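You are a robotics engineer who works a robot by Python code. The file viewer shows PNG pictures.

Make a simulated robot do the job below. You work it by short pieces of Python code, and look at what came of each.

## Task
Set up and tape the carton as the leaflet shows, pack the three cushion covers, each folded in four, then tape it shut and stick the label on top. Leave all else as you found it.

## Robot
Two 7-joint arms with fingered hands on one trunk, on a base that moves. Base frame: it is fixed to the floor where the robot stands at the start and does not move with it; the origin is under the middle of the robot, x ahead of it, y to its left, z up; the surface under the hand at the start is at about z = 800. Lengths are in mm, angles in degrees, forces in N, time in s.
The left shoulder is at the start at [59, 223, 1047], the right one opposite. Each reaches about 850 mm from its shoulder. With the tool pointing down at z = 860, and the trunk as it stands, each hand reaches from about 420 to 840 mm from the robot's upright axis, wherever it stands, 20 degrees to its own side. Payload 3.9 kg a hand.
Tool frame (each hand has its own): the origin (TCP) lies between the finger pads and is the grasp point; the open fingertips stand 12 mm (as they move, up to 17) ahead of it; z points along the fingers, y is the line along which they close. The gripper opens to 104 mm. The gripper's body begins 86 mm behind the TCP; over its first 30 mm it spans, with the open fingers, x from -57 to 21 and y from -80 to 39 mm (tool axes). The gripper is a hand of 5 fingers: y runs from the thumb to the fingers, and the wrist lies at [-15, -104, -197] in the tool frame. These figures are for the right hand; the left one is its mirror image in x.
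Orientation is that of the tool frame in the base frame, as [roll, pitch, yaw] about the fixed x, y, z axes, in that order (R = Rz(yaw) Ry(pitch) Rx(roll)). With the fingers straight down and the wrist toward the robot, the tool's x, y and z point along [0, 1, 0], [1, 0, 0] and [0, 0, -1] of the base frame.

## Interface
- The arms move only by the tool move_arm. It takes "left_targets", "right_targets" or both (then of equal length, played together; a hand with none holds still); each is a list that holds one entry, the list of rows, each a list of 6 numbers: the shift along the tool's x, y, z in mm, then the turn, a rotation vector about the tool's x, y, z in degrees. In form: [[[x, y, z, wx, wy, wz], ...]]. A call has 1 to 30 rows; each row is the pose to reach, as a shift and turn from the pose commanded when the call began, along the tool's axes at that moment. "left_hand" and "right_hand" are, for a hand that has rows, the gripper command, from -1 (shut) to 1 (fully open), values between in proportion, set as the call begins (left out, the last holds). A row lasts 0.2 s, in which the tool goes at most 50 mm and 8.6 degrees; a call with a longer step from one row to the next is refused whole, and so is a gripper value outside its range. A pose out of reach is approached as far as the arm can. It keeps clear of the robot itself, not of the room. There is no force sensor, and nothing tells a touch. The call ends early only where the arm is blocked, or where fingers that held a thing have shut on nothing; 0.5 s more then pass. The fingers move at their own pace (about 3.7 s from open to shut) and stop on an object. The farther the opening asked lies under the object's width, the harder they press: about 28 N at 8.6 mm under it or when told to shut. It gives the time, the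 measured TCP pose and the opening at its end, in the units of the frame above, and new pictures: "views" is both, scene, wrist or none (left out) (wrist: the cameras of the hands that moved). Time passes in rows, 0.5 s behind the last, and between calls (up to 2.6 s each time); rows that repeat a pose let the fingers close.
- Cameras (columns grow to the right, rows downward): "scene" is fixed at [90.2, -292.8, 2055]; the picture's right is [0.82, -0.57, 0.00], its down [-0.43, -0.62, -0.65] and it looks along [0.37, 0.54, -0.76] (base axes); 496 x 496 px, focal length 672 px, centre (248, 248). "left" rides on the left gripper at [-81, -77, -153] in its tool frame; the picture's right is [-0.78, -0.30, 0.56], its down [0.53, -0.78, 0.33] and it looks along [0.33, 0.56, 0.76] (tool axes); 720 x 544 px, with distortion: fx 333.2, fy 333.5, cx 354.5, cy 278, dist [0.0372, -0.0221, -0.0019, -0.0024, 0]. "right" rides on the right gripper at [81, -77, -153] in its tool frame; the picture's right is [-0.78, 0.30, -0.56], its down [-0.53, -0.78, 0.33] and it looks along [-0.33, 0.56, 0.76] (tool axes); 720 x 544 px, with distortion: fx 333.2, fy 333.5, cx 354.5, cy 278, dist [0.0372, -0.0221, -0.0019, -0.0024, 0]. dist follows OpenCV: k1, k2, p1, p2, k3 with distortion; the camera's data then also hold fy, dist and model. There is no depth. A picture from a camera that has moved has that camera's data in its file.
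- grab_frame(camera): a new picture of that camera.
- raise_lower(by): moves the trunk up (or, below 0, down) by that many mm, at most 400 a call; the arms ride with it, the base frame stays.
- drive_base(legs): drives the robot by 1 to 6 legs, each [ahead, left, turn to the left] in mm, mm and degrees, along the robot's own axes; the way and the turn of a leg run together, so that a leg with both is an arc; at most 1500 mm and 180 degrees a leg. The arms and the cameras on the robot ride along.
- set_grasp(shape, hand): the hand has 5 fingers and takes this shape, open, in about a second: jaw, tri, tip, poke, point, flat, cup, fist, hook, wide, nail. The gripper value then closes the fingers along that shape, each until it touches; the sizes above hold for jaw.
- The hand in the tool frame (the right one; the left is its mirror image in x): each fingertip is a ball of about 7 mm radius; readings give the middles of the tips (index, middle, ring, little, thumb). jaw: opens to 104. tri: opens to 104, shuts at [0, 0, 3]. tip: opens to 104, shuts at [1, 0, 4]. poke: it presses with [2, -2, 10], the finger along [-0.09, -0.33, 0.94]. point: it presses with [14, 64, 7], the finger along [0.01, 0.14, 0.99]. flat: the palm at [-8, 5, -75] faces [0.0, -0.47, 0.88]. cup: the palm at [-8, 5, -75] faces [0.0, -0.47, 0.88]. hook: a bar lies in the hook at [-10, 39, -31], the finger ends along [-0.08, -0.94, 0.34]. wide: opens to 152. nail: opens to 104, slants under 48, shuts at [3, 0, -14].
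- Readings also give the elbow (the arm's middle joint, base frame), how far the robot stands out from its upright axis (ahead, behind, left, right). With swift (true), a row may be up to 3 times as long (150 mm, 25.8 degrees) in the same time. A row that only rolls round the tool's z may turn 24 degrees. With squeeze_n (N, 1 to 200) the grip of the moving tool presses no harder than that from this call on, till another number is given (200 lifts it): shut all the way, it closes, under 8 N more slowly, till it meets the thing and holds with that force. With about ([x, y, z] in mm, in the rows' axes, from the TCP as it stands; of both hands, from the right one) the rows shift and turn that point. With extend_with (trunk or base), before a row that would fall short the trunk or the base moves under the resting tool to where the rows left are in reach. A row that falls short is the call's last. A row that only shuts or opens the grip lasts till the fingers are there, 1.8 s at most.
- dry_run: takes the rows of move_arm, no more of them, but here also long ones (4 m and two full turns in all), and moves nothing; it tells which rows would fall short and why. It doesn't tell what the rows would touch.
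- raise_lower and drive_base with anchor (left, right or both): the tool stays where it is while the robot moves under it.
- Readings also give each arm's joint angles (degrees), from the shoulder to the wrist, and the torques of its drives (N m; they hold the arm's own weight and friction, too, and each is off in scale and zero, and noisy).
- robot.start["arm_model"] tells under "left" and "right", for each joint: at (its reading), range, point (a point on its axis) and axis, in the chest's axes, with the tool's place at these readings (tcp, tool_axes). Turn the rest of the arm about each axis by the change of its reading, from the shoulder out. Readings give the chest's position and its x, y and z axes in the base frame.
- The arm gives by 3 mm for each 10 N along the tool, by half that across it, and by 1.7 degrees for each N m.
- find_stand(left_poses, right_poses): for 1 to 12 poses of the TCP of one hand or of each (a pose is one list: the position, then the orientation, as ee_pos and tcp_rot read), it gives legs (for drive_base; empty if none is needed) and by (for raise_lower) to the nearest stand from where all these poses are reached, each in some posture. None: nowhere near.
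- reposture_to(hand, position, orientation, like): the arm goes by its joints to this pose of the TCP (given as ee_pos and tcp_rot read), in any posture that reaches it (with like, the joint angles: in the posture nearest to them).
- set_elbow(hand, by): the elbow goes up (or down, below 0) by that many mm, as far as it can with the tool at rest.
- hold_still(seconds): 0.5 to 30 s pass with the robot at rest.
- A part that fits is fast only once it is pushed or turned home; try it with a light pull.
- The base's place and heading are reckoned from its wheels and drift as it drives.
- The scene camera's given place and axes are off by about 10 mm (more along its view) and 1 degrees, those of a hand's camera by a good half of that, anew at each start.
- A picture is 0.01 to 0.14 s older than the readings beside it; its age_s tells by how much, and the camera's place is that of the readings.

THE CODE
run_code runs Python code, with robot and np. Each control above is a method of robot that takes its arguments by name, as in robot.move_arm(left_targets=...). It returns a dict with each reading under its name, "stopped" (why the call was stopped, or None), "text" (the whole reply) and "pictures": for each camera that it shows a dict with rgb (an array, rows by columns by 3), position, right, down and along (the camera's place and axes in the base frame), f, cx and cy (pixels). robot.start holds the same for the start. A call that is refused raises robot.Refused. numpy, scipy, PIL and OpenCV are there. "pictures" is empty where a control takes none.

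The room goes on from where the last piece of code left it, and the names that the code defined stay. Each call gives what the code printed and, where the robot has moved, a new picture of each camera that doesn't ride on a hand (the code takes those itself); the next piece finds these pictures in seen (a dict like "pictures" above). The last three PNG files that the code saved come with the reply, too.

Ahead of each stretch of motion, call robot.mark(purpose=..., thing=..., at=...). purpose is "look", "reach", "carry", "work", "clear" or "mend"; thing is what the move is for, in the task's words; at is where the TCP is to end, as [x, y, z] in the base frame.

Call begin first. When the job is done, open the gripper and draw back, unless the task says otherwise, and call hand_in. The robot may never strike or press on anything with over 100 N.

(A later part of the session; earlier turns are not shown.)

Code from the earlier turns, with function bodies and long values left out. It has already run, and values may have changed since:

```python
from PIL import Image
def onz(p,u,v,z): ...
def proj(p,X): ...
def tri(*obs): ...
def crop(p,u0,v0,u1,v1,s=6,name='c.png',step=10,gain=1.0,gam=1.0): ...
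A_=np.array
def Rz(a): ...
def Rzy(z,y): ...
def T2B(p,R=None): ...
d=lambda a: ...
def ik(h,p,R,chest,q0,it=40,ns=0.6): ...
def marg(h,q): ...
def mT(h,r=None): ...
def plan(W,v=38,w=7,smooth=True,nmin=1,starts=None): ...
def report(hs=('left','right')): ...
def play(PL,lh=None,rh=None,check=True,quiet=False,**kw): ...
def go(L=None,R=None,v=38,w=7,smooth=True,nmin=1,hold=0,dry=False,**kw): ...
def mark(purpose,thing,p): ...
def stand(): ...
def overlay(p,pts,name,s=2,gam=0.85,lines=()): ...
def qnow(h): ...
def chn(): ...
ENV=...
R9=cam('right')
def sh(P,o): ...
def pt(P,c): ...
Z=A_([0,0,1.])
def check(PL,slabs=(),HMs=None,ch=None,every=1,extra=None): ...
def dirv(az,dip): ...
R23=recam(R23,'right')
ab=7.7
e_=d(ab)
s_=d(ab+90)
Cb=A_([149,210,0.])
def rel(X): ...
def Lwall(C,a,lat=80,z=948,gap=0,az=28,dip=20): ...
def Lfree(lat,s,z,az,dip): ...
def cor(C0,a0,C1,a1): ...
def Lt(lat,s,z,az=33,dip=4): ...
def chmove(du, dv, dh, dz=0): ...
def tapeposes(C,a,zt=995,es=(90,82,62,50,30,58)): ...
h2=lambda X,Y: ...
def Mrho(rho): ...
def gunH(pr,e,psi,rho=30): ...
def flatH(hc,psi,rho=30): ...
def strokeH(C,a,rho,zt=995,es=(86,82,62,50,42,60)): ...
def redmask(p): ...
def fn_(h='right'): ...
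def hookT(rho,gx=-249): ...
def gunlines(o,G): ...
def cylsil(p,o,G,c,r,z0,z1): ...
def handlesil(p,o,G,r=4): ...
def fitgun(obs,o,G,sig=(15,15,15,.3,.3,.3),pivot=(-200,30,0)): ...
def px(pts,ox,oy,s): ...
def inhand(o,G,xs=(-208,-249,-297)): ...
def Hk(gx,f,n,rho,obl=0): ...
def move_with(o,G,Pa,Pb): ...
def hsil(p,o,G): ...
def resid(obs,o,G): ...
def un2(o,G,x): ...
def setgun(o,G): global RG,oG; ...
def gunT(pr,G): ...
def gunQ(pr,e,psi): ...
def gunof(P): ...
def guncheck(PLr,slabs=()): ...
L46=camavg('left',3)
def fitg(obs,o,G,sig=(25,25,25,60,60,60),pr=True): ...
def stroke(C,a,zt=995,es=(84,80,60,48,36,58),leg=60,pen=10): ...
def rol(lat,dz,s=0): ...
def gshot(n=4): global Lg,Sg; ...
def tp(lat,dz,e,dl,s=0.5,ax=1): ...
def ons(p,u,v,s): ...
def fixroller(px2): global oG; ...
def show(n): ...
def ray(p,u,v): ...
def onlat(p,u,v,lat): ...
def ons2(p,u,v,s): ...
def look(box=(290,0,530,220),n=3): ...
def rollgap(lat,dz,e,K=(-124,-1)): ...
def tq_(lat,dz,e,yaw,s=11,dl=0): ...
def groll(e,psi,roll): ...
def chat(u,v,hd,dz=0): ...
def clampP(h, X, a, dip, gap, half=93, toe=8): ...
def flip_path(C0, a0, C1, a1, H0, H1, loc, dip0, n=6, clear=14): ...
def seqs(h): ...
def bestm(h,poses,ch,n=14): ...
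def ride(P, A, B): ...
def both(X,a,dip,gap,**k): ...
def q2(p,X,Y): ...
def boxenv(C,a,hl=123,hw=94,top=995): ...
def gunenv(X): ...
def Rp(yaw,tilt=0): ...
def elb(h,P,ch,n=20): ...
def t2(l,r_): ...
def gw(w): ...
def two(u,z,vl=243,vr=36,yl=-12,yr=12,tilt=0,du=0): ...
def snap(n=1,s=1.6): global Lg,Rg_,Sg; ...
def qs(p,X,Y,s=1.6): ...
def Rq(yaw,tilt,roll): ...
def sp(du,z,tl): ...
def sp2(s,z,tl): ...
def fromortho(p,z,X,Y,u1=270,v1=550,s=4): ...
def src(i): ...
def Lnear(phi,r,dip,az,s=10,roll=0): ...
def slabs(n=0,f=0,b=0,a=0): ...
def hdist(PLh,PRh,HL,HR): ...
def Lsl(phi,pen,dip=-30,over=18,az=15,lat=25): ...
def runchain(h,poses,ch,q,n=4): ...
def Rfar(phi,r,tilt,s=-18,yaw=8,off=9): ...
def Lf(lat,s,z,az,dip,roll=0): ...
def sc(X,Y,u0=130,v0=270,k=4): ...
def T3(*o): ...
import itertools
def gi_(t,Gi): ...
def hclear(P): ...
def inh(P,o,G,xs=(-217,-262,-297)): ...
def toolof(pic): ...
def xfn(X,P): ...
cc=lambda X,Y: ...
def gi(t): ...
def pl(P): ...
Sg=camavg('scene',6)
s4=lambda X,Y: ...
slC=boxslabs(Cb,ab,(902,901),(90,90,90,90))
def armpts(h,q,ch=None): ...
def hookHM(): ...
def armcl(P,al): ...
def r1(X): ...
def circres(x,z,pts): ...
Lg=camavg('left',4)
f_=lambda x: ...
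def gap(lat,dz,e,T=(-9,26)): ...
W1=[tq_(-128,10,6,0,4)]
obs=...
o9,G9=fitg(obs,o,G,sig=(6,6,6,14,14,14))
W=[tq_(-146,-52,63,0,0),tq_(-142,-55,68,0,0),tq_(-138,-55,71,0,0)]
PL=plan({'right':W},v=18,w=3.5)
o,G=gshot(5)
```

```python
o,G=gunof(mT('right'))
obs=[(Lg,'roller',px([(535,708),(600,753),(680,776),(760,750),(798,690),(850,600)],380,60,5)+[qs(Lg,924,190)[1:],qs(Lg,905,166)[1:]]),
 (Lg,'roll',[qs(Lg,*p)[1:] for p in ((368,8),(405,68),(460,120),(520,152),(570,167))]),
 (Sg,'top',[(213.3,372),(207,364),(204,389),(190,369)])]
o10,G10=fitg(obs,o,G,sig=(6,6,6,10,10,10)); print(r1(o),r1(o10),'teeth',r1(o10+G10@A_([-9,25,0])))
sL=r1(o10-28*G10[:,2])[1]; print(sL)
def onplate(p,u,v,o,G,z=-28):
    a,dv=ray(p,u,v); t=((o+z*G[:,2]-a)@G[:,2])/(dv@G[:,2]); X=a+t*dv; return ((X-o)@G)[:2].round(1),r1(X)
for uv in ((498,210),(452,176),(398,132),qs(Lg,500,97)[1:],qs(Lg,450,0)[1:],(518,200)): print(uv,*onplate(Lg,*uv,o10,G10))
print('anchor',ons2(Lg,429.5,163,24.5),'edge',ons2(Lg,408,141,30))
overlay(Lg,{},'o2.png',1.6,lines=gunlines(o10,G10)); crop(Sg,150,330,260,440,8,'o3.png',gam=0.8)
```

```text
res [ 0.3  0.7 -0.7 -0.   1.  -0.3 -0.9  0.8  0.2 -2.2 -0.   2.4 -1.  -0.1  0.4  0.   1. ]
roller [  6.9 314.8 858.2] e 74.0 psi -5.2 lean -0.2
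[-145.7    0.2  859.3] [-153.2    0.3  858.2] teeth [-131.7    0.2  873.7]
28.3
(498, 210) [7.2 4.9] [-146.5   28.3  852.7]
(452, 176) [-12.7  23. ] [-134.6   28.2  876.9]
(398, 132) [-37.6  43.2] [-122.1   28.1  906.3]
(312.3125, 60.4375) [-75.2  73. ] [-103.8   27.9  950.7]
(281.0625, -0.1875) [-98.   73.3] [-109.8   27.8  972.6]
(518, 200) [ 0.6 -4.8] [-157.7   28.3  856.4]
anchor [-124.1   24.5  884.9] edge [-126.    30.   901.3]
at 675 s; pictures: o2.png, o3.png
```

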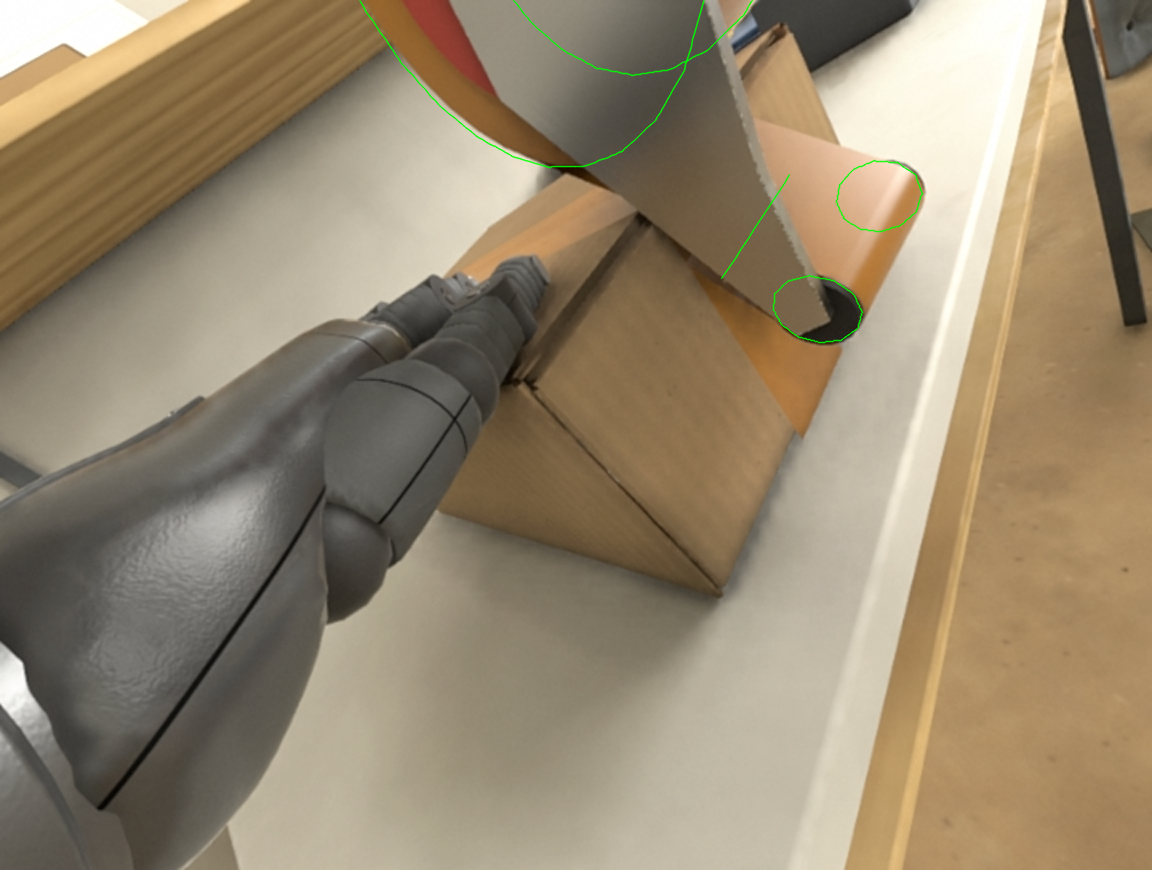

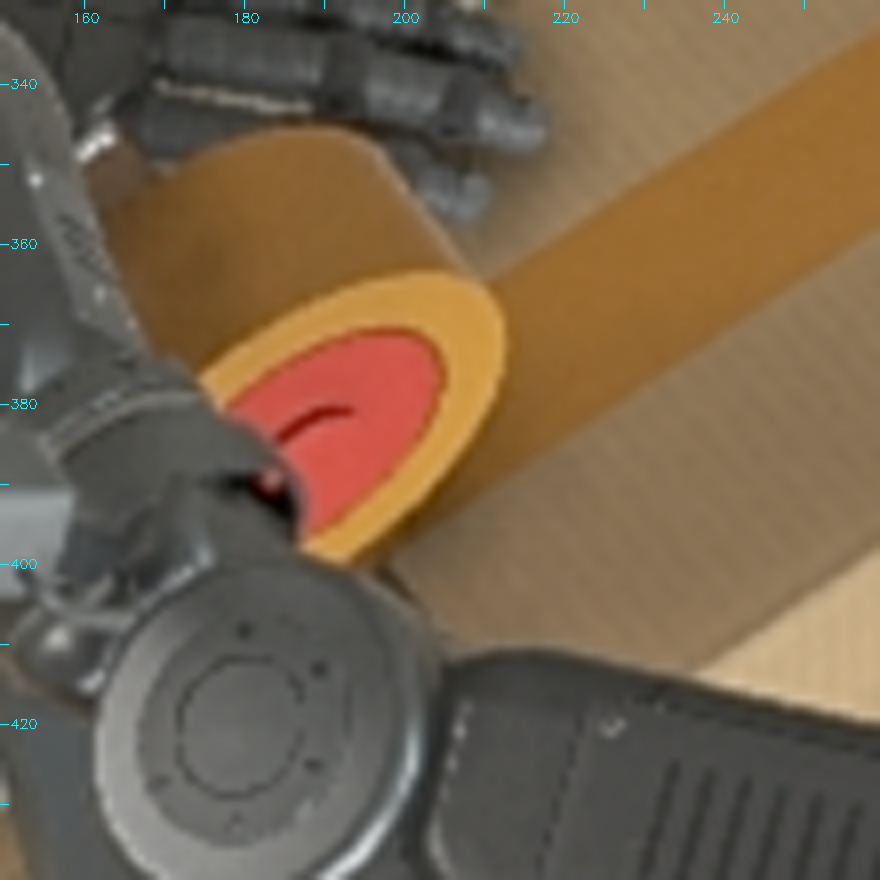

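```python
W=[tq_(-142,-53,65,0,0),tq_(-136,-56,57,0,0),tq_(-129,-56,56,0,0)]
PL=plan({'right':W},v=14,w=3.5); check(PL)
mark('work','cut the tape',W[-1][0])
play(PL); report(['left'])
o,G=gshot(5)
overlay(Lg,{},'o2.png',1.6,lines=gunlines(o,G)); crop(Lg,390,100,540,240,7,'c.png',10,gam=0.6)
```

```text
right n 6 ikerr 0 marg 8 q [ 100.   16. -117.  118.  154.   47.   -4.] {}
R p [-132.9  384.4 1078.3] dp [-5.2  1.6  1.9] dr [-0.1  0.1 -0.1] w 7.8 q [  96.   18. -112.  119.  157.   46.  -11.] tq [12.8  2.3  6.2 -2.9 -0.5  2.  -0.7]
L p [ 83.1 415.6 845.6] dp [-0.   1.3  4.9] dr [-0.9 -1.1  0.4] w 96.0 q [ 58.  26. -58.  48. 122. -61. -86.] tq [13.2  3.1  2.   2.  -0.7 -0.3 -0.1]
model roller [-135.    0.  854.]
at 676 s; pictures: scene, o2.png, c.png
```

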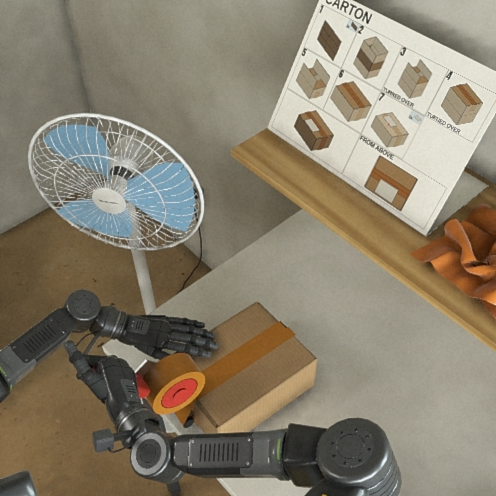

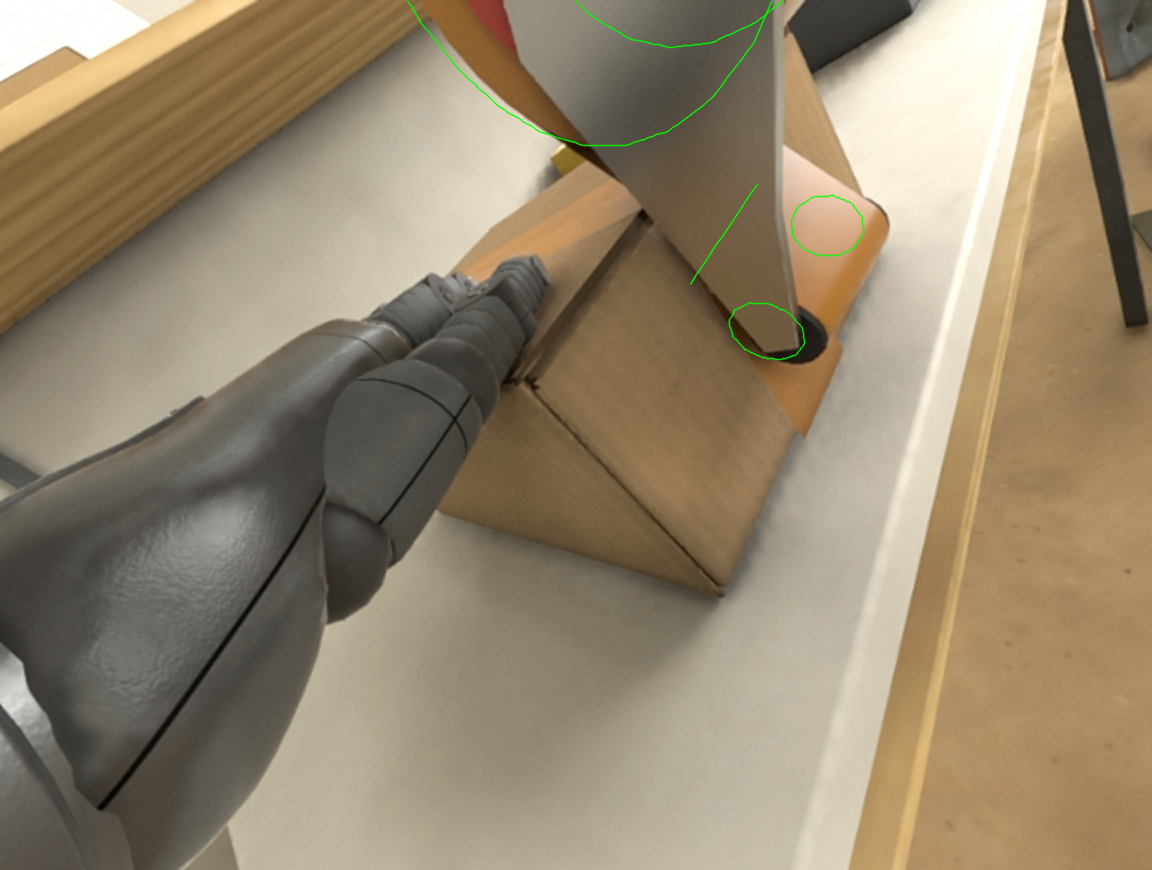

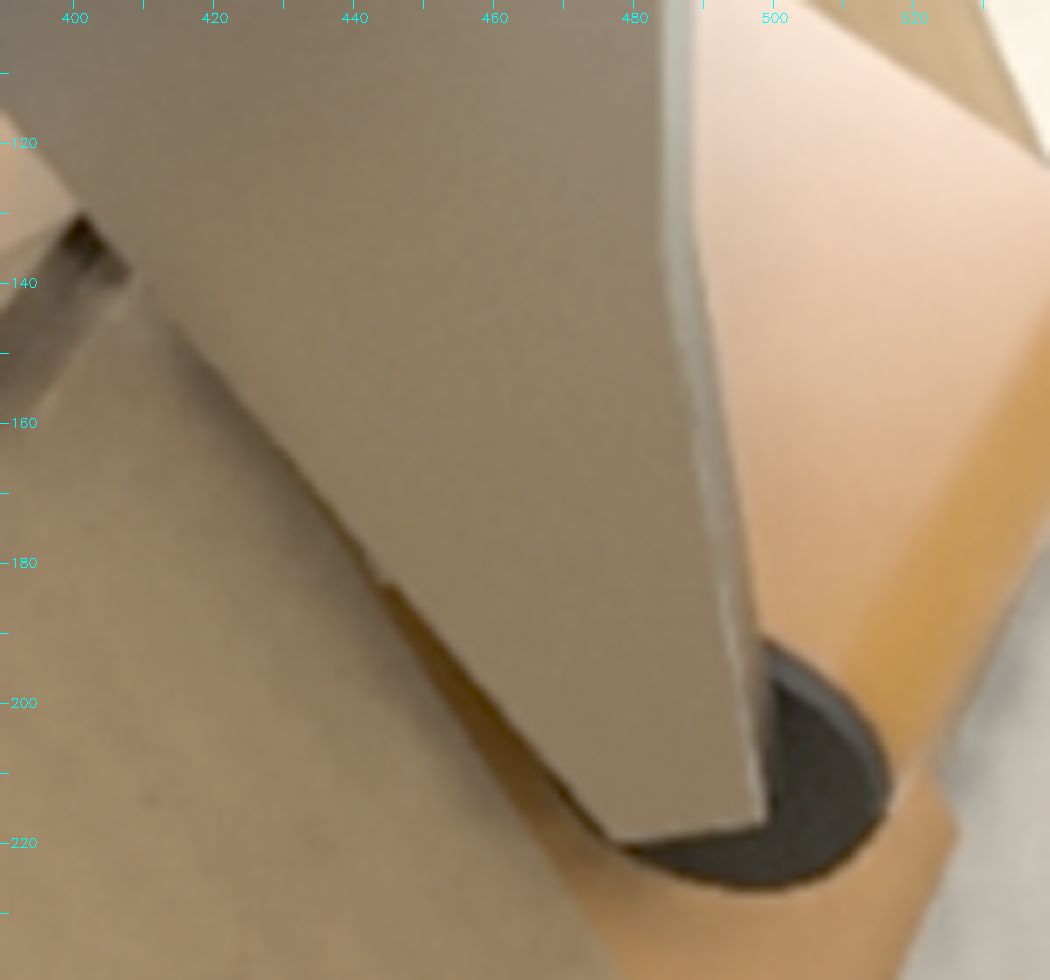

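```python
W=[tq_(-126,-57,51,0,0),tq_(-125,-60,50,0,0)]
mark('work','cut the tape',W[-1][0])
go(R=W,v=10,w=3); report(['left'])
o,G=gshot(5)
overlay(Lg,{},'o2.png',1.6,lines=gunlines(o,G)); crop(Lg,390,100,540,250,7,'c.png',10,gam=0.6); crop(Sg,160,380,230,450,12,'o3.png',gam=0.6)
```

```text
R p [-151.2  386.3 1054.9] dp [-5.1  1.7  0.9] dr [0.  0.3 0.1] w 7.8 q [  95.   14. -115.  119.  155.   51.  -16.] tq [13.2  2.6  6.7 -2.3 -0.6  2.  -0.7]
L p [ 83.3 415.8 845.6] dp [0.2 1.5 4.9] dr [-0.9 -1.   0.4] w 96.0 q [ 58.  26. -58.  48. 122. -61. -86.] tq [13.1  2.9  1.8  2.4 -0.7 -0.3 -0.1]
model roller [-131.    1.  848.]
at 678 s; pictures: scene, o2.png, c.png, o3.png
```

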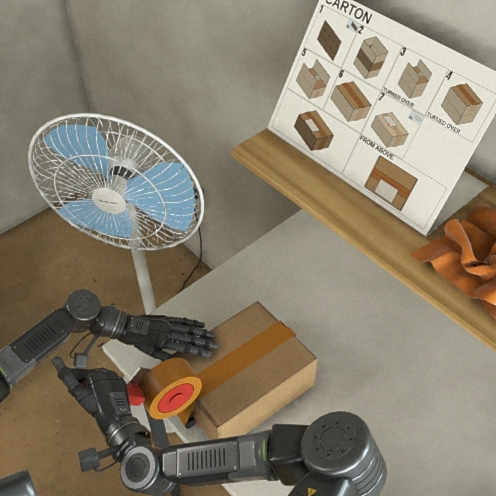

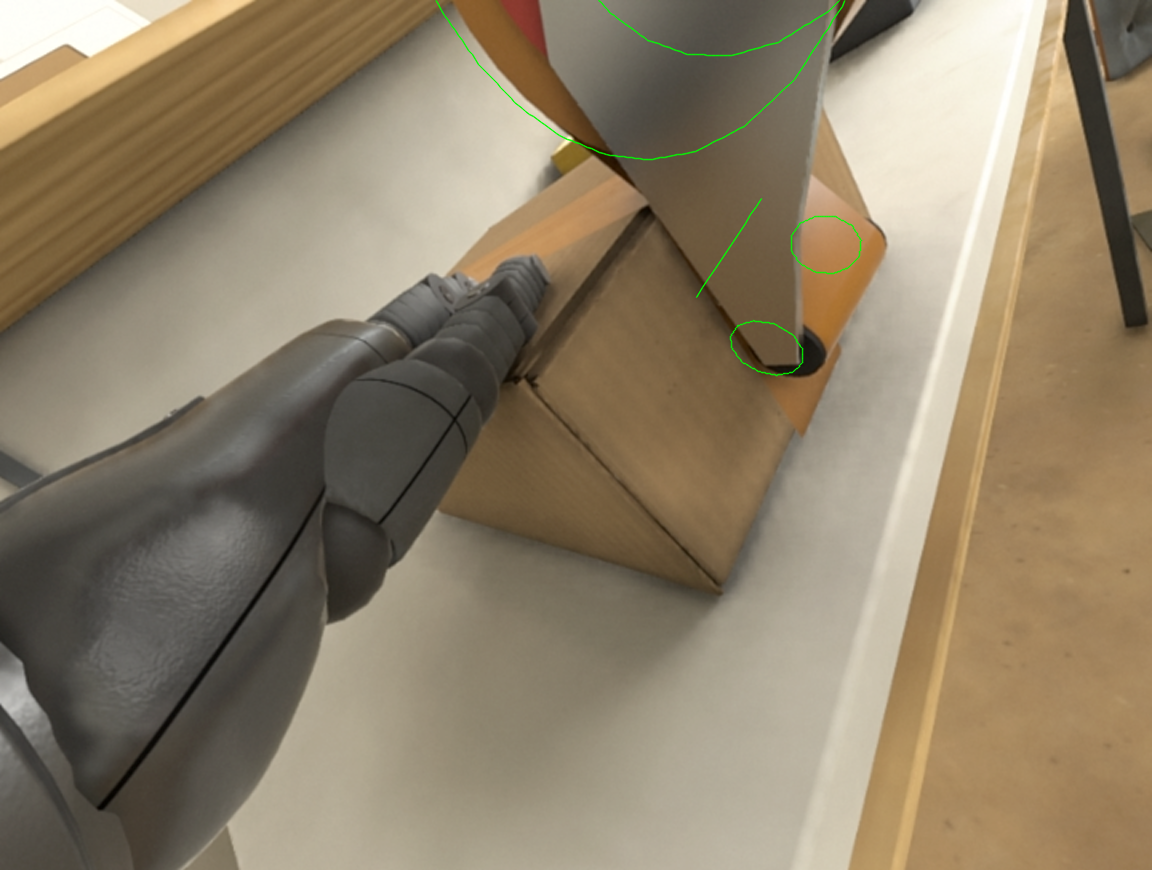

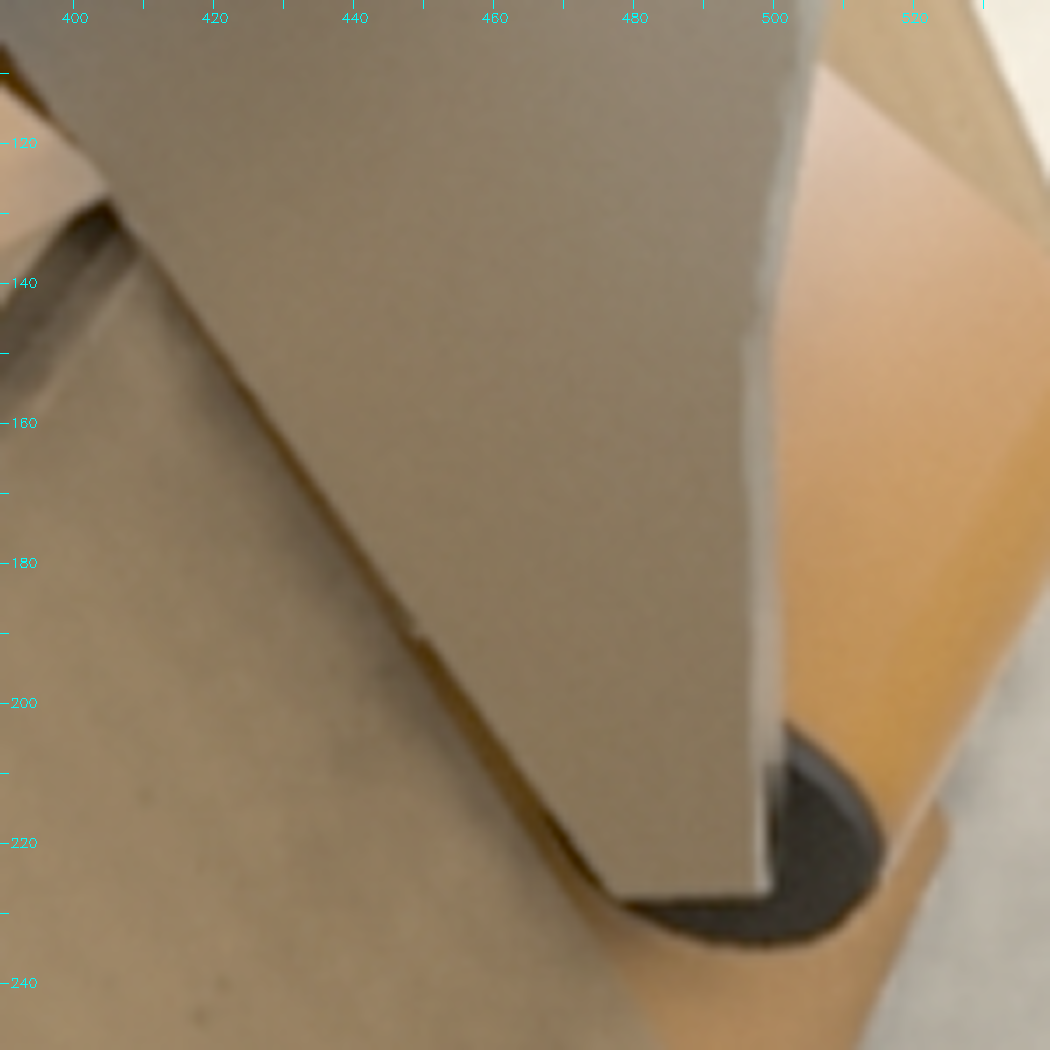

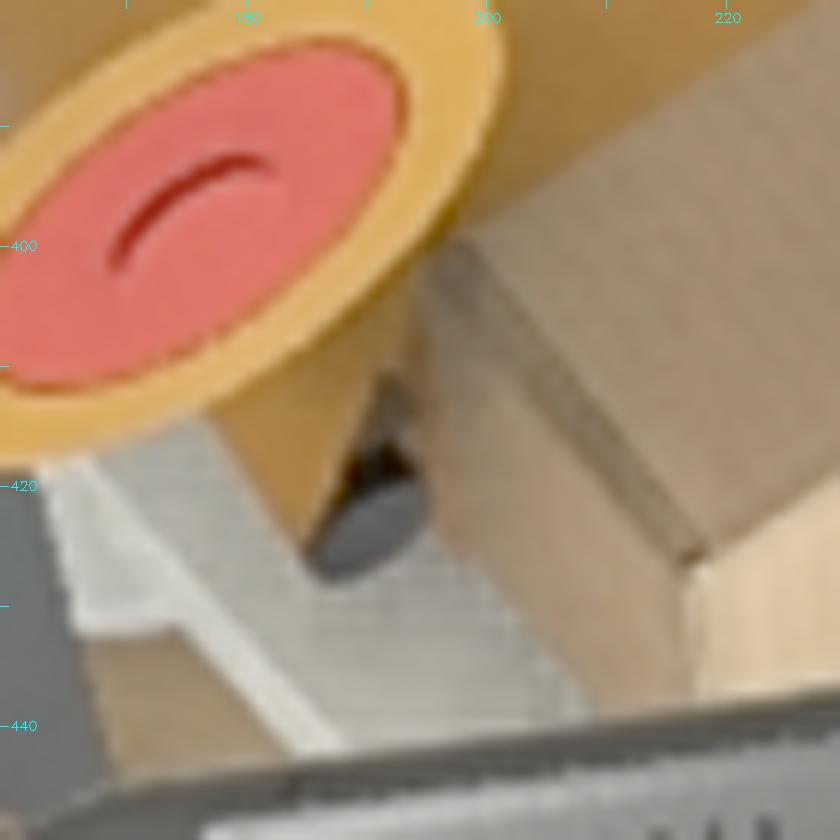

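```python
W=[tq_(-126,-66,51,0,0),tq_(-137,-64,53,0,0),tq_(-152,-55,53,0,0)]
mark('work','cut the tape',W[-1][0])
go(R=W,v=9,w=3); report(['left'])
o,G=gshot(5)
overlay(Lg,{},'o2.png',1.6,lines=gunlines(o,G)); crop(Lg,400,100,570,260,6,'c.png',10,gam=0.65)
```

```text
R p [-162.1  386.5 1067.6] dp [-0.1  0.5 -0.9] dr [ 0.  -0.4 -0.1] w 7.7 q [  95.   13. -113.  121.  158.   53.  -16.] tq [13.8  0.8  8.8  0.5 -1.1  0.9 -0.3]
L p [ 83.9 415.6 845.8] dp [0.8 1.3 5.1] dr [-0.9 -1.   0.4] w 0.0 q [ 58.  26. -58.  49. 122. -61. -85.] tq [12.6  2.3  2.   1.6 -0.8 -0.3 -0.1]
model roller [-151.    1.  853.]
at 680 s; pictures: scene, o2.png, c.png
```

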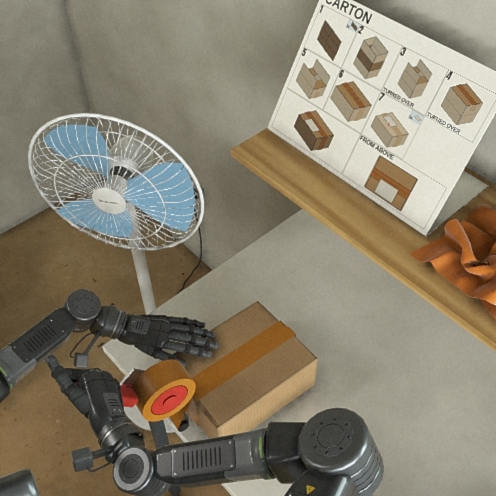

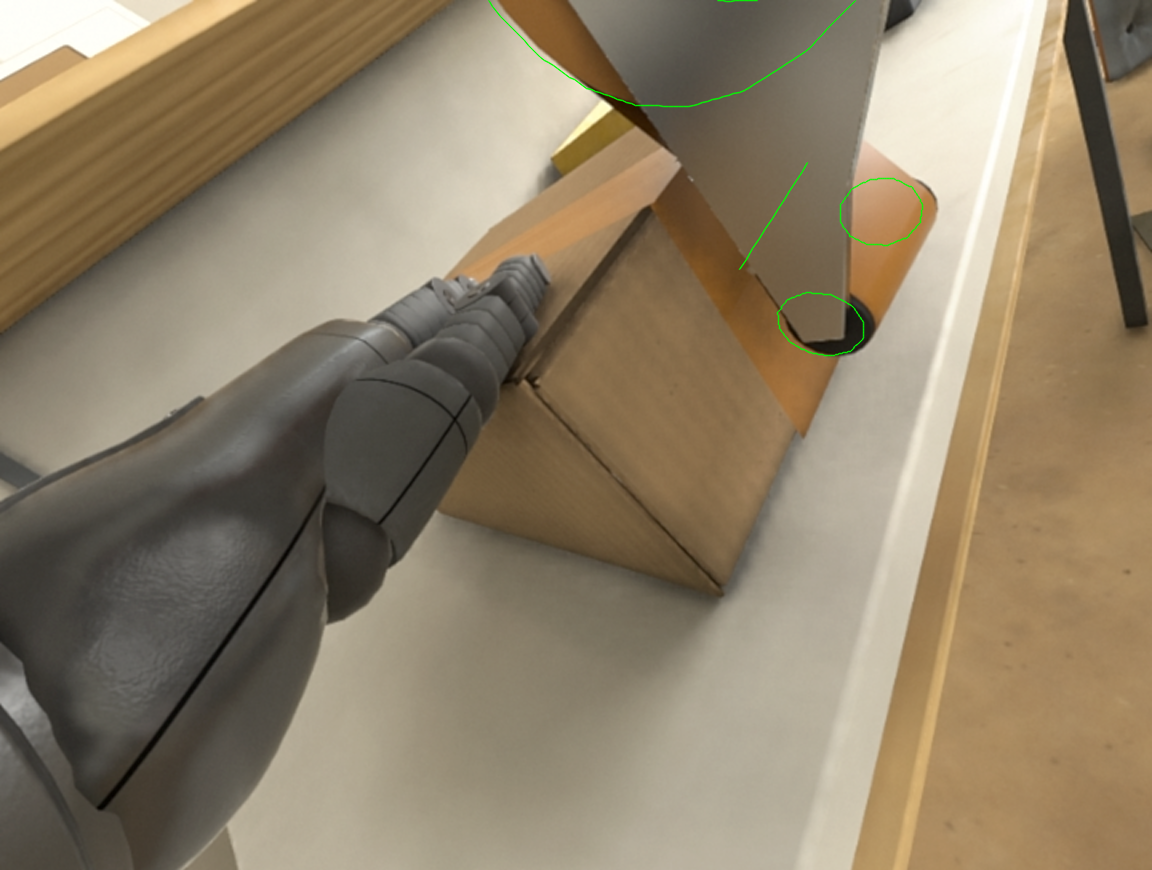

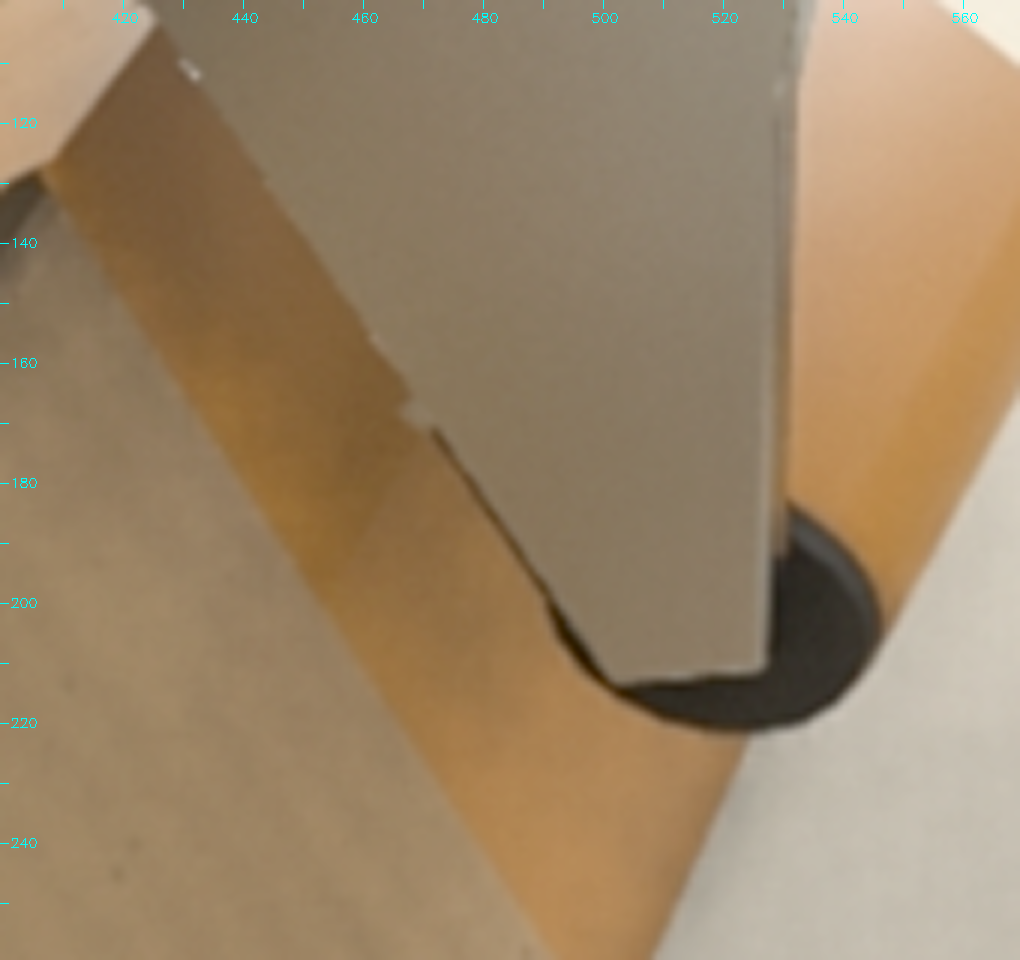

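```python
G3=Rz(-2.8); hf=A_([14,8,829.]); opark=hf+G3@A_([168,-30,0.]); print(opark)
Play=gunT(opark,G3); print(Play[0].round(),pt(Play,[-15,-104,-197]).round())
Wg=[gunT([-12,285,880.],groll(48,-5,-4)),gunT([20,165,905.],groll(33,-4,-30)),gunT([105,30,905.],groll(12,-3,-68)),gunT(opark+[-4,0,48],G3)]
PL=plan({'right':Wg},v=38,w=7); check(PL,slC); guncheck(PL['right'],slC)
for P_ in PL['right']:
    o,G=gunof(P_); print(o.round(),(o+G@A_([-105,57,0])).round(),P_[0].round(),pt(P_,[-15,-104,-197]).round())
go(R=Wg+[Play],dry=True);
```

```text
[180.33 -30.17 829.  ]
[-98. -27. 773.] [-88.  19. 992.]
right n 17 ikerr 161 marg 0 q [ 106.   29. -144.  135.   64.  -52.   47.] {'table': (58, 'fing', 16)}
gun {'table': (48, 16), 'disp': (48, 16), 'box': (15, 4), 'left': (54, 0)}
[ -1. 306. 863.] [-22. 309. 980.] [-178.  377. 1073.] [-153.  157. 1098.]
[-11. 282. 882.] [-40. 289. 998.] [-205.  353. 1077.] [-171.  136. 1114.]
[ -5. 253. 894.] [ -42.  265. 1007.] [-216.  323. 1070.] [-170.  112. 1126.]
[  2. 226. 899.] [ -42.  245. 1009.] [-223.  294. 1059.] [-165.   92. 1134.]
[  9. 200. 902.] [ -41.  225. 1008.] [-227.  265. 1045.] [-160.   74. 1140.]
[ 17. 174. 904.] [ -40.  205. 1005.] [-230.  236. 1030.] [-155.   59. 1145.]
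[ 27. 147. 907.] [ -37.  184. 1001.] [-229.  206. 1015.] [-151.   45. 1149.]
[ 39. 123. 909.] [-31. 165. 996.] [-225.  177.  998.] [-146.   35. 1151.]
[ 53. 102. 910.] [-24. 148. 989.] [-218.  150.  981.] [-140.   27. 1151.]
[ 67.  82. 910.] [-16. 132. 981.] [-209.  124.  963.] [-135.   22. 1147.]
[ 81.  63. 910.] [ -7. 116. 970.] [-198.   98.  943.] [-131.   18. 1141.]
[ 96.  44. 907.] [  3. 100. 958.] [-186.   73.  923.] [-128.   16. 1131.]
[110.  23. 904.] [ 13.  82. 943.] [-173.   48.  901.] [-125.   14. 1117.]
[127.   5. 898.] [ 28.  66. 925.] [-156.   24.  878.] [-119.   14. 1098.]
[146. -10. 890.] [ 45.  52. 907.] [-135.    2.  856.] [-109.   15. 1077.]
[166. -24. 882.] [ 64.  38. 887.] [-113.  -18.  833.] [ -98.   17. 1053.]
[176. -30. 877.] [ 74.  32. 877.] [-102.  -27.  821.] [ -92.   19. 1040.]
19 rows: right hand would fall short: row 7, 8, 9, 10, 11, 12, 13, 14, 15, 16, 17, 18, 19 (row 7: joint 4, 5 at its end (1 is at the shoulder); short by 23.0 mm and 4.0 degrees; another posture of the arm reaches the last pose; with extend_with the robot looks for a place from which the rows are in reach)
right fingertips at the last pose, as now bent (base frame): [[227.0, -11.0, 813.0], [243.0, -9.0, 818.0], [259.0, -7.0, 817.0], [278.0, -6.0, 806.0], [177.0, 16.0, 774.0]]
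at 680 s; pictures: scene
```

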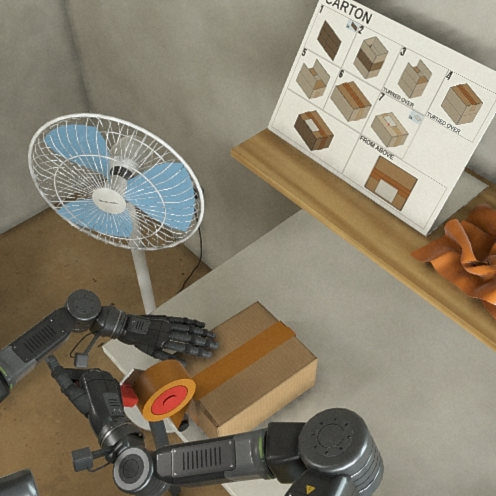

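```python
pics={k_:v for k_,v in globals().items() if isinstance(v,dict) and 'rgb' in v and 'position' in v and 'along' in v}
X=A_([100,-150,880.]); L_=[]
for k_,p in pics.items():
    D=X-p['position']
    if D@p['along']>0.6*np.linalg.norm(D):
        uv=proj(p,X)[0]
        if 20<uv[0]<p['rgb'].shape[1]-20 and 20<uv[1]<p['rgb'].shape[0]-20: L_.append((round(np.linalg.norm(D)),k_,p['position'].round().tolist(),uv.round().tolist()))
for l in sorted(L_)[:14]: print(l)
```

```text
(322, 'R8', [55.0, -66.0, 1188.0], [557.0, 518.0])
(322, 'R9', [56.0, -65.0, 1187.0], [560.0, 518.0])
(420, 'R23', [28.0, -14.0, 1270.0], [277.0, 426.0])
(447, 'R17', [-9.0, 135.0, 1207.0], [675.0, 465.0])
(535, 'L47', [-58.0, 337.0, 1036.0], [502.0, 86.0])
(536, 'L26', [21.0, 352.0, 1052.0], [498.0, 72.0])
(537, 'L48', [-59.0, 339.0, 1037.0], [504.0, 90.0])
(538, 'L33', [-58.0, 339.0, 1040.0], [497.0, 81.0])
(538, 'L34', [-58.0, 339.0, 1038.0], [499.0, 84.0])
(538, 'L39', [-60.0, 339.0, 1038.0], [503.0, 87.0])
(538, 'L40', [-61.0, 339.0, 1037.0], [502.0, 85.0])
(538, 'L41', [-61.0, 339.0, 1037.0], [502.0, 86.0])
(538, 'L42', [-60.0, 339.0, 1037.0], [502.0, 86.0])
(538, 'L46', [-60.0, 339.0, 1037.0], [503.0, 85.0])
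at 680 s; pictures: none, as the robot has not moved
```

```python
a=crop(R9,440,400,680,544,4,None,20); b=crop(R23,190,330,370,520,4,None,20)
Image.fromarray(a).save('c.png'); Image.fromarray(b).save('c2.png')
crop(L46,420,20,590,190,6,'c3.png',20,gam=0.8)
```

```text
at 680 s; pictures: c.png, c2.png, c3.png
```

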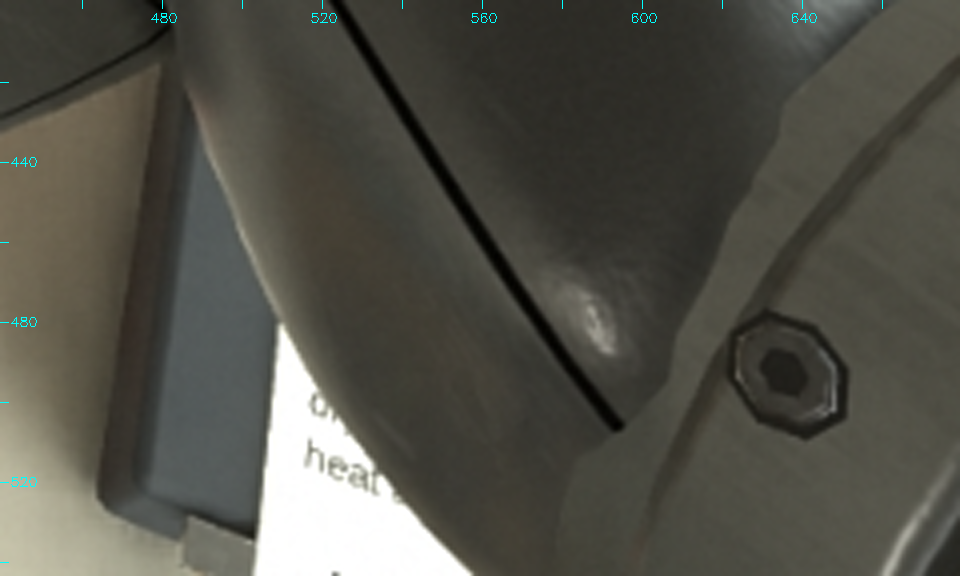

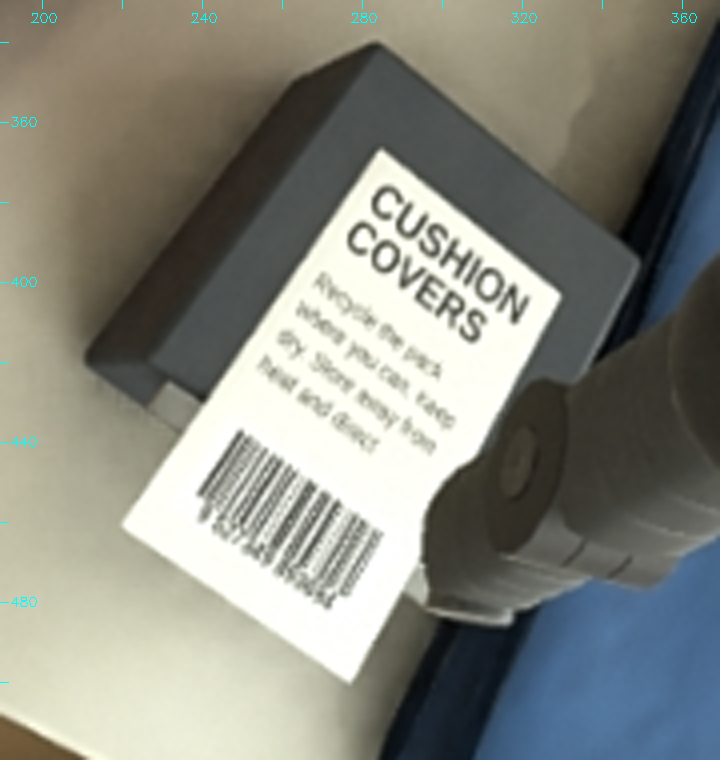

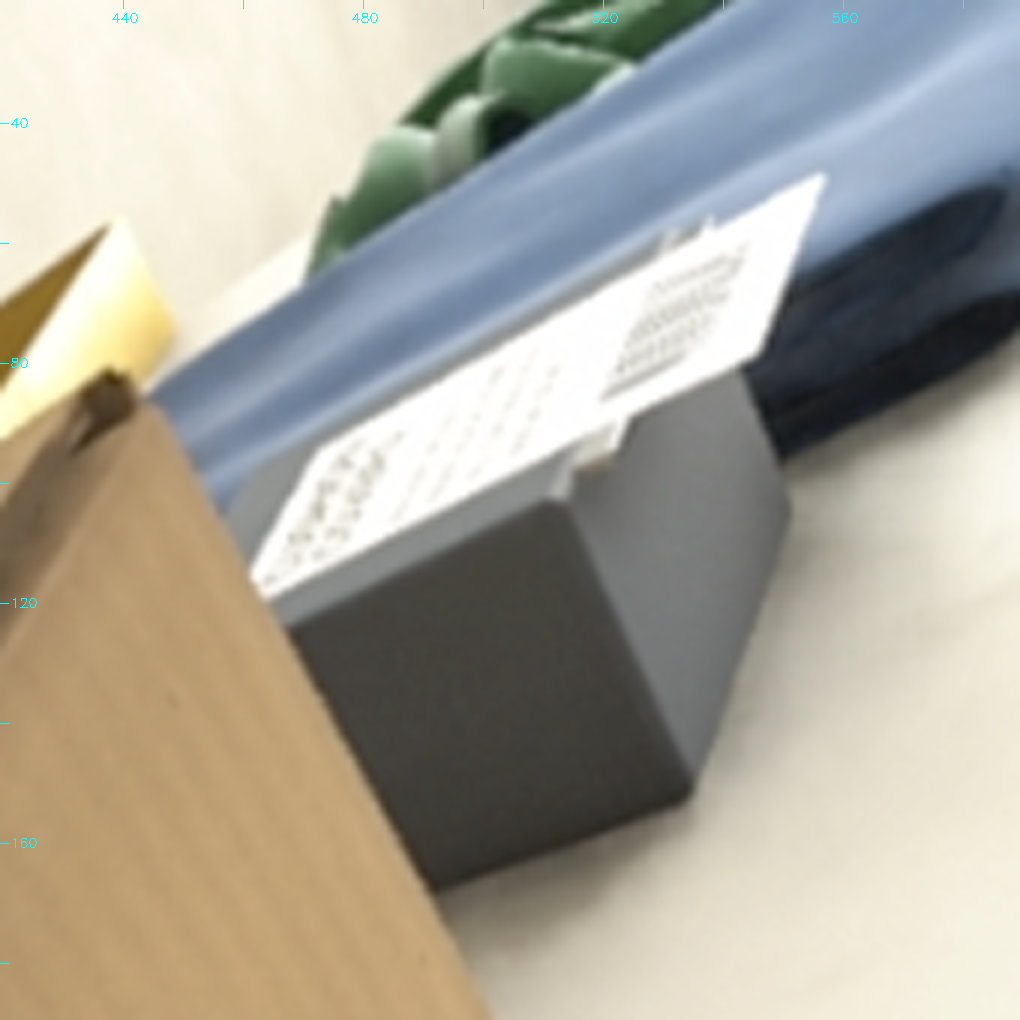

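```python
rb=lambda X,Y:(R23,190+(X+.5)/4-.5,330+(Y+.5)/4-.5); lb=lambda X,Y:(L46,420+(X+.5)/6-.5,20+(Y+.5)/6-.5)
print('near left',tri(rb(122,523),lb(757,356))); print('near right',tri(rb(351,683),lb(826,173)))
print('far left',tri(rb(381,148),lb(240,610))); print('far right',tri(rb(561,296),lb(318,447)))
print('lip left',tri(rb(148,408),lb(612,455)),'box near-left top',tri(rb(148,365),lb(557,497)),'bottom',tri(rb(86,358),lb(693,795)))
for z in (878,882,886): print(z,[onz(*rb(*p),z).round().tolist() for p in ((122,523),(351,683),(381,148),(561,296))])
print(ENV['disp'](A_([45,-150,880.])))
```

```text
near left (array([  47.6, -116.3,  873.4]), [0.4, 0.4])
near right (array([  42.6, -192.3,  873.6]), [0.9, 0.9])
far left (array([ 159.5, -123.9,  875.5]), [1.1, 1.1])
far right (array([ 156. , -198.7,  876.2]), [1.2, 1.2])
lip left (array([  72.2, -106. ,  873.3]), [0.8, 0.8]) box near-left top (array([ 81.1, -99.5, 873.4]), [1.4, 1.4]) bottom (array([ 82.3, -98. , 801.8]), [0.2, 0.2])
878 [[47.0, -115.0, 878.0], [42.0, -191.0, 878.0], [160.0, -123.0, 878.0], [154.0, -198.0, 878.0]]
882 [[47.0, -114.0, 882.0], [41.0, -189.0, 882.0], [158.0, -122.0, 882.0], [153.0, -196.0, 882.0]]
886 [[47.0, -113.0, 886.0], [41.0, -187.0, 886.0], [157.0, -121.0, 886.0], [152.0, -194.0, 886.0]]
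0.0
at 680 s; pictures: none, as the robot has not moved
```

```python
def Rlab(az,tau): z=dirv(az,tau); return Rzy(z,np.cos(np.radians(tau))*Z+np.sin(np.radians(tau))*d(az))
print(dirv(0,20))
Pe=(A_([-35.,10,827.5]),Rzy(-Z,d(87))); Pick2=(A_([177.,8.5,826.5]),Rzy(-Z,d(86.8)))
Plp=(A_([57.,-155,875]),Rlab(-3.7,10)); Plq=(Cb-35*e_-45*s_+951*Z,Rlab(ab,25))
PLf=Lt(35,-45,912,20,12)
ch0=chn(); (su,sv),hd0=stand(); qL0=qnow('left')
for u,v,hd in itertools.product((-500,-450,-400),(40,100,160),(-10,0,10,20)):
    ch=chat(u,v,hd)
    q1,e1=ik('right',*T2B(*Play),ch,[72,68,-105,122,62,-74,-36],100)
    o,m2,w2=runchain('right',[sh(Play,[0,58,110]),sh(Pe,50*Z),Pe,Pick2],ch,q1)
    o3_,m3,w3=runchain('right',[sh(Pick2,110*Z),sh(Plp,[-50,0,30]),Plp],ch,o[-1],n=8)
    o4,m4,w4=runchain('right',[Plp,sh(Plq,[-60,-150,50]),Plq],ch,o3_[-1],n=8)
    ql,el=ik('left',*T2B(*PLf),ch,qL0,80)
    f=lambda m,w:m if w<2 else -w
    print(u,v,hd,'lay',f(round(marg('right',q1)),round(e1)),'slide',f(m2,w2),'pick',f(m3,w3),'place',f(m4,w4),'L',f(round(marg('left',ql)),round(el)),o3_[-1],o4[-1])
```

```text
[ 0.94  0.   -0.34]
-500 40 -10 lay 28 slide -116 pick -25 place -155 L -25 [ 11.   1. -18.  73.  20.  37. -18.] [ 52. -23. -81.  38. 121.  68. -83.]
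-500 40 0 lay 36 slide -68 pick -148 place -181 L -64 [  41.   -1.   90.    2.   90.  -96. -172.] [  58.  -23.   82.    2.   90.  -50. -172.]
-500 40 10 lay 37 slide -29 pick 11 place 0 L -91 [-2. -7. 14. 88. -5. 34. -1.] [ 49. -23. -58.  37. 104.  70. -77.]
-500 40 20 lay 39 slide 27 pick 3 place 0 L -126 [ -6. -11.  27.  94. -12.  35.   6.] [ 38. -17. -36.  53.  86.  64. -86.]
-500 100 -10 lay 37 slide -107 pick -23 place -68 L -4 [ 29.  28. -61.  73.  76.  58. -38.] [ 53. -23. -84.  40. 123.  68. -77.]
-500 100 0 lay 38 slide -68 pick 31 place 3 L -40 [ 37.  43. -82.  81.  97.  78. -42.] [ 49. -20. -71.  45. 113.  69. -78.]
-500 100 10 lay 39 slide -23 pick 30 place 13 L -76 [ 20.  50. -63.  88.  93.  78. -44.] [ 43. -10. -60.  59. 108.  71. -86.]
-500 100 20 lay 34 slide 29 pick 11 place 24 L -113 [ 18.  61. -71.  93. 102.  94. -43.] [ 41.   1. -57.  70. 111.  76. -90.]
-500 160 -10 lay 39 slide -105 pick -27 place -2 L 25 [  17.  -14.   28.   71.  126.  -47. -142.] [ 39. -23. -56.  51.  94.  53. -81.]
-500 160 0 lay 40 slide -67 pick 10 place 0 L -28 [  13.  -13.   37.   79.  126.  -46. -138.] [ 32. -18. -42.  62.  87.  50. -88.]
-500 160 10 lay 39 slide -24 pick 10 place 0 L -65 [   9.  -13.   48.   86.  126.  -47. -135.] [ 26. -13. -32.  73.  85.  49. -93.]
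-500 160 20 lay 31 slide 25 pick 2 place 0 L -103 [   6.  -12.   58.   91.  128.  -48. -132.] [ 20. -10. -22.  83.  84.  48. -97.]
-450 40 -10 lay 32 slide -57 pick -154 place -260 L 35 [  39.   -7.   83.    2.   90.  -98. -172.] [  50.  -23.   75.    2.   90.  -59. -172.]
-450 40 0 lay 34 slide -18 pick -174 place -204 L -12 [  37.   -1.   92.    2.   90. -104. -172.] [  52.  -23.   82.    2.   90.  -62. -172.]
-450 40 10 lay 35 slide 32 pick 4 place 0 L -47 [-10. -10.  15.  96.  -9.  35.   3.] [ 37. -23. -51.  52.  92.  69. -86.]
-450 40 20 lay 31 slide 24 pick 1 place 0 L -82 [-15. -11.  23. 101.  -4.  36.   1.] [ 31. -17. -39.  64.  86.  67. -92.]
-450 100 -10 lay 35 slide -57 pick -147 place -215 L 43 [  40.   -2.   84.    2.   90.  -98. -172.] [  50.  -23.   76.    2.   90.  -63. -172.]
-450 100 0 lay 36 slide -11 pick -165 place -205 L 23 [  37.    4.   92.    2.   90. -104. -172.] [  50.  -23.   84.    2.   90.  -69. -172.]
-450 100 10 lay 33 slide 27 pick 25 place 0 L -30 [-13.   5.  10.  96.  13.  35.  -7.] [ 26. -17. -42.  70.  86.  60. -93.]
-450 100 20 lay 25 slide 19 pick 13 place 0 L -66 [-18.  -4.  26. 100.  -0.  36.   5.] [ 21. -13. -33.  79.  84.  59. -97.]
-450 160 -10 lay 38 slide -56 pick -135 place -192 L 45 [  40.    4.   43.    2.  130.  -96. -169.] [  49.  -23.   78.    2.   90.  -68. -172.]
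-450 160 0 lay 37 slide -11 pick -152 place -208 L 35 [  36.   11.   52.    2.  130. -102. -168.] [  49.  -23.   86.    2.   90.  -75. -172.]
-450 160 10 lay 29 slide 23 pick 7 place -2 L -18 [   1.  -15.   47.   93.  129.  -47. -133.] [ 18. -13. -35.  83.  85.  51. -98.]
-450 160 20 lay 22 slide 15 pick -2 place 14 L -62 [ 16.  69. -81.  97. 103. 103. -36.] [ 32.  12. -58.  91. 111.  82. -96.]
-400 40 -10 lay 31 slide -4 pick 20 place -93 L 38 [-8. -3. -9. 92.  1. 34. -6.] [ 43. -23. -87.  54. 117.  80. -90.]
-400 40 0 lay 31 slide 29 pick 10 place -5 L 40 [-14.  -8.   4.  98.  -8.  36.   1.] [ 48. -23. -87.  55. 124.  86. -83.]
-400 40 10 lay 30 slide 22 pick 1 place 0 L 5 [-19. -11.  13. 102.  -7.  37.   2.] [ 28. -23. -52.  62.  88.  71. -92.]
-400 40 20 lay 23 slide 14 pick 13 place 10 L -39 [ -15.   45.  -38.  106. -101.  -83.  123.] [ 29. -13. -51.  71. -87. -77.  84.]
-400 100 -10 lay 33 slide 11 pick 32 place 0 L 41 [ -5.  11. -14.  92.  21.  36. -14.] [ 33. -23. -72.  63. 101.  69. -89.]
-400 100 0 lay 31 slide 25 pick 26 place 0 L 45 [-14.   4.   2.  97.   8.  35.  -4.] [ 22. -21. -53.  70.  85.  61. -94.]
-400 100 10 lay 24 slide 17 pick 12 place 0 L 32 [-19.  -5.  18. 102.  -6.  37.   9.] [ 18. -17. -45.  78.  83.  61. -97.]
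-400 100 20 lay 17 slide 10 pick 0 place 18 L -21 [ -2.  62. -61. 105.  91. 101. -50.] [  26.   -3.  -53.   86.   98.   79. -100.]
-400 160 -10 lay 34 slide 9 pick 9 place 0 L 45 [  -0.  -14.   25.   90.  129.  -46. -135.] [ 17. -20. -54.  77.  85.  51. -95.]
-400 160 0 lay 27 slide 21 pick 30 place 9 L 48 [ -8.  40. -27.  95.  64.  56. -33.] [ 17. -14. -50.  83.  88.  56. -98.]
-400 160 10 lay 20 slide 13 pick 24 place 17 L 42 [-13.  55. -36.  99.  80.  77. -40.] [  20.   -3.  -51.   91.   95.   67. -101.]
-400 160 20 lay 14 slide 6 pick -185 place -277 L -8 [ 134.  147. -147.  110.  164.  -21. -153.] [ 35.  14. -70.  98. 114.  94. -97.]
at 680 s; pictures: none, as the robot has not moved
```

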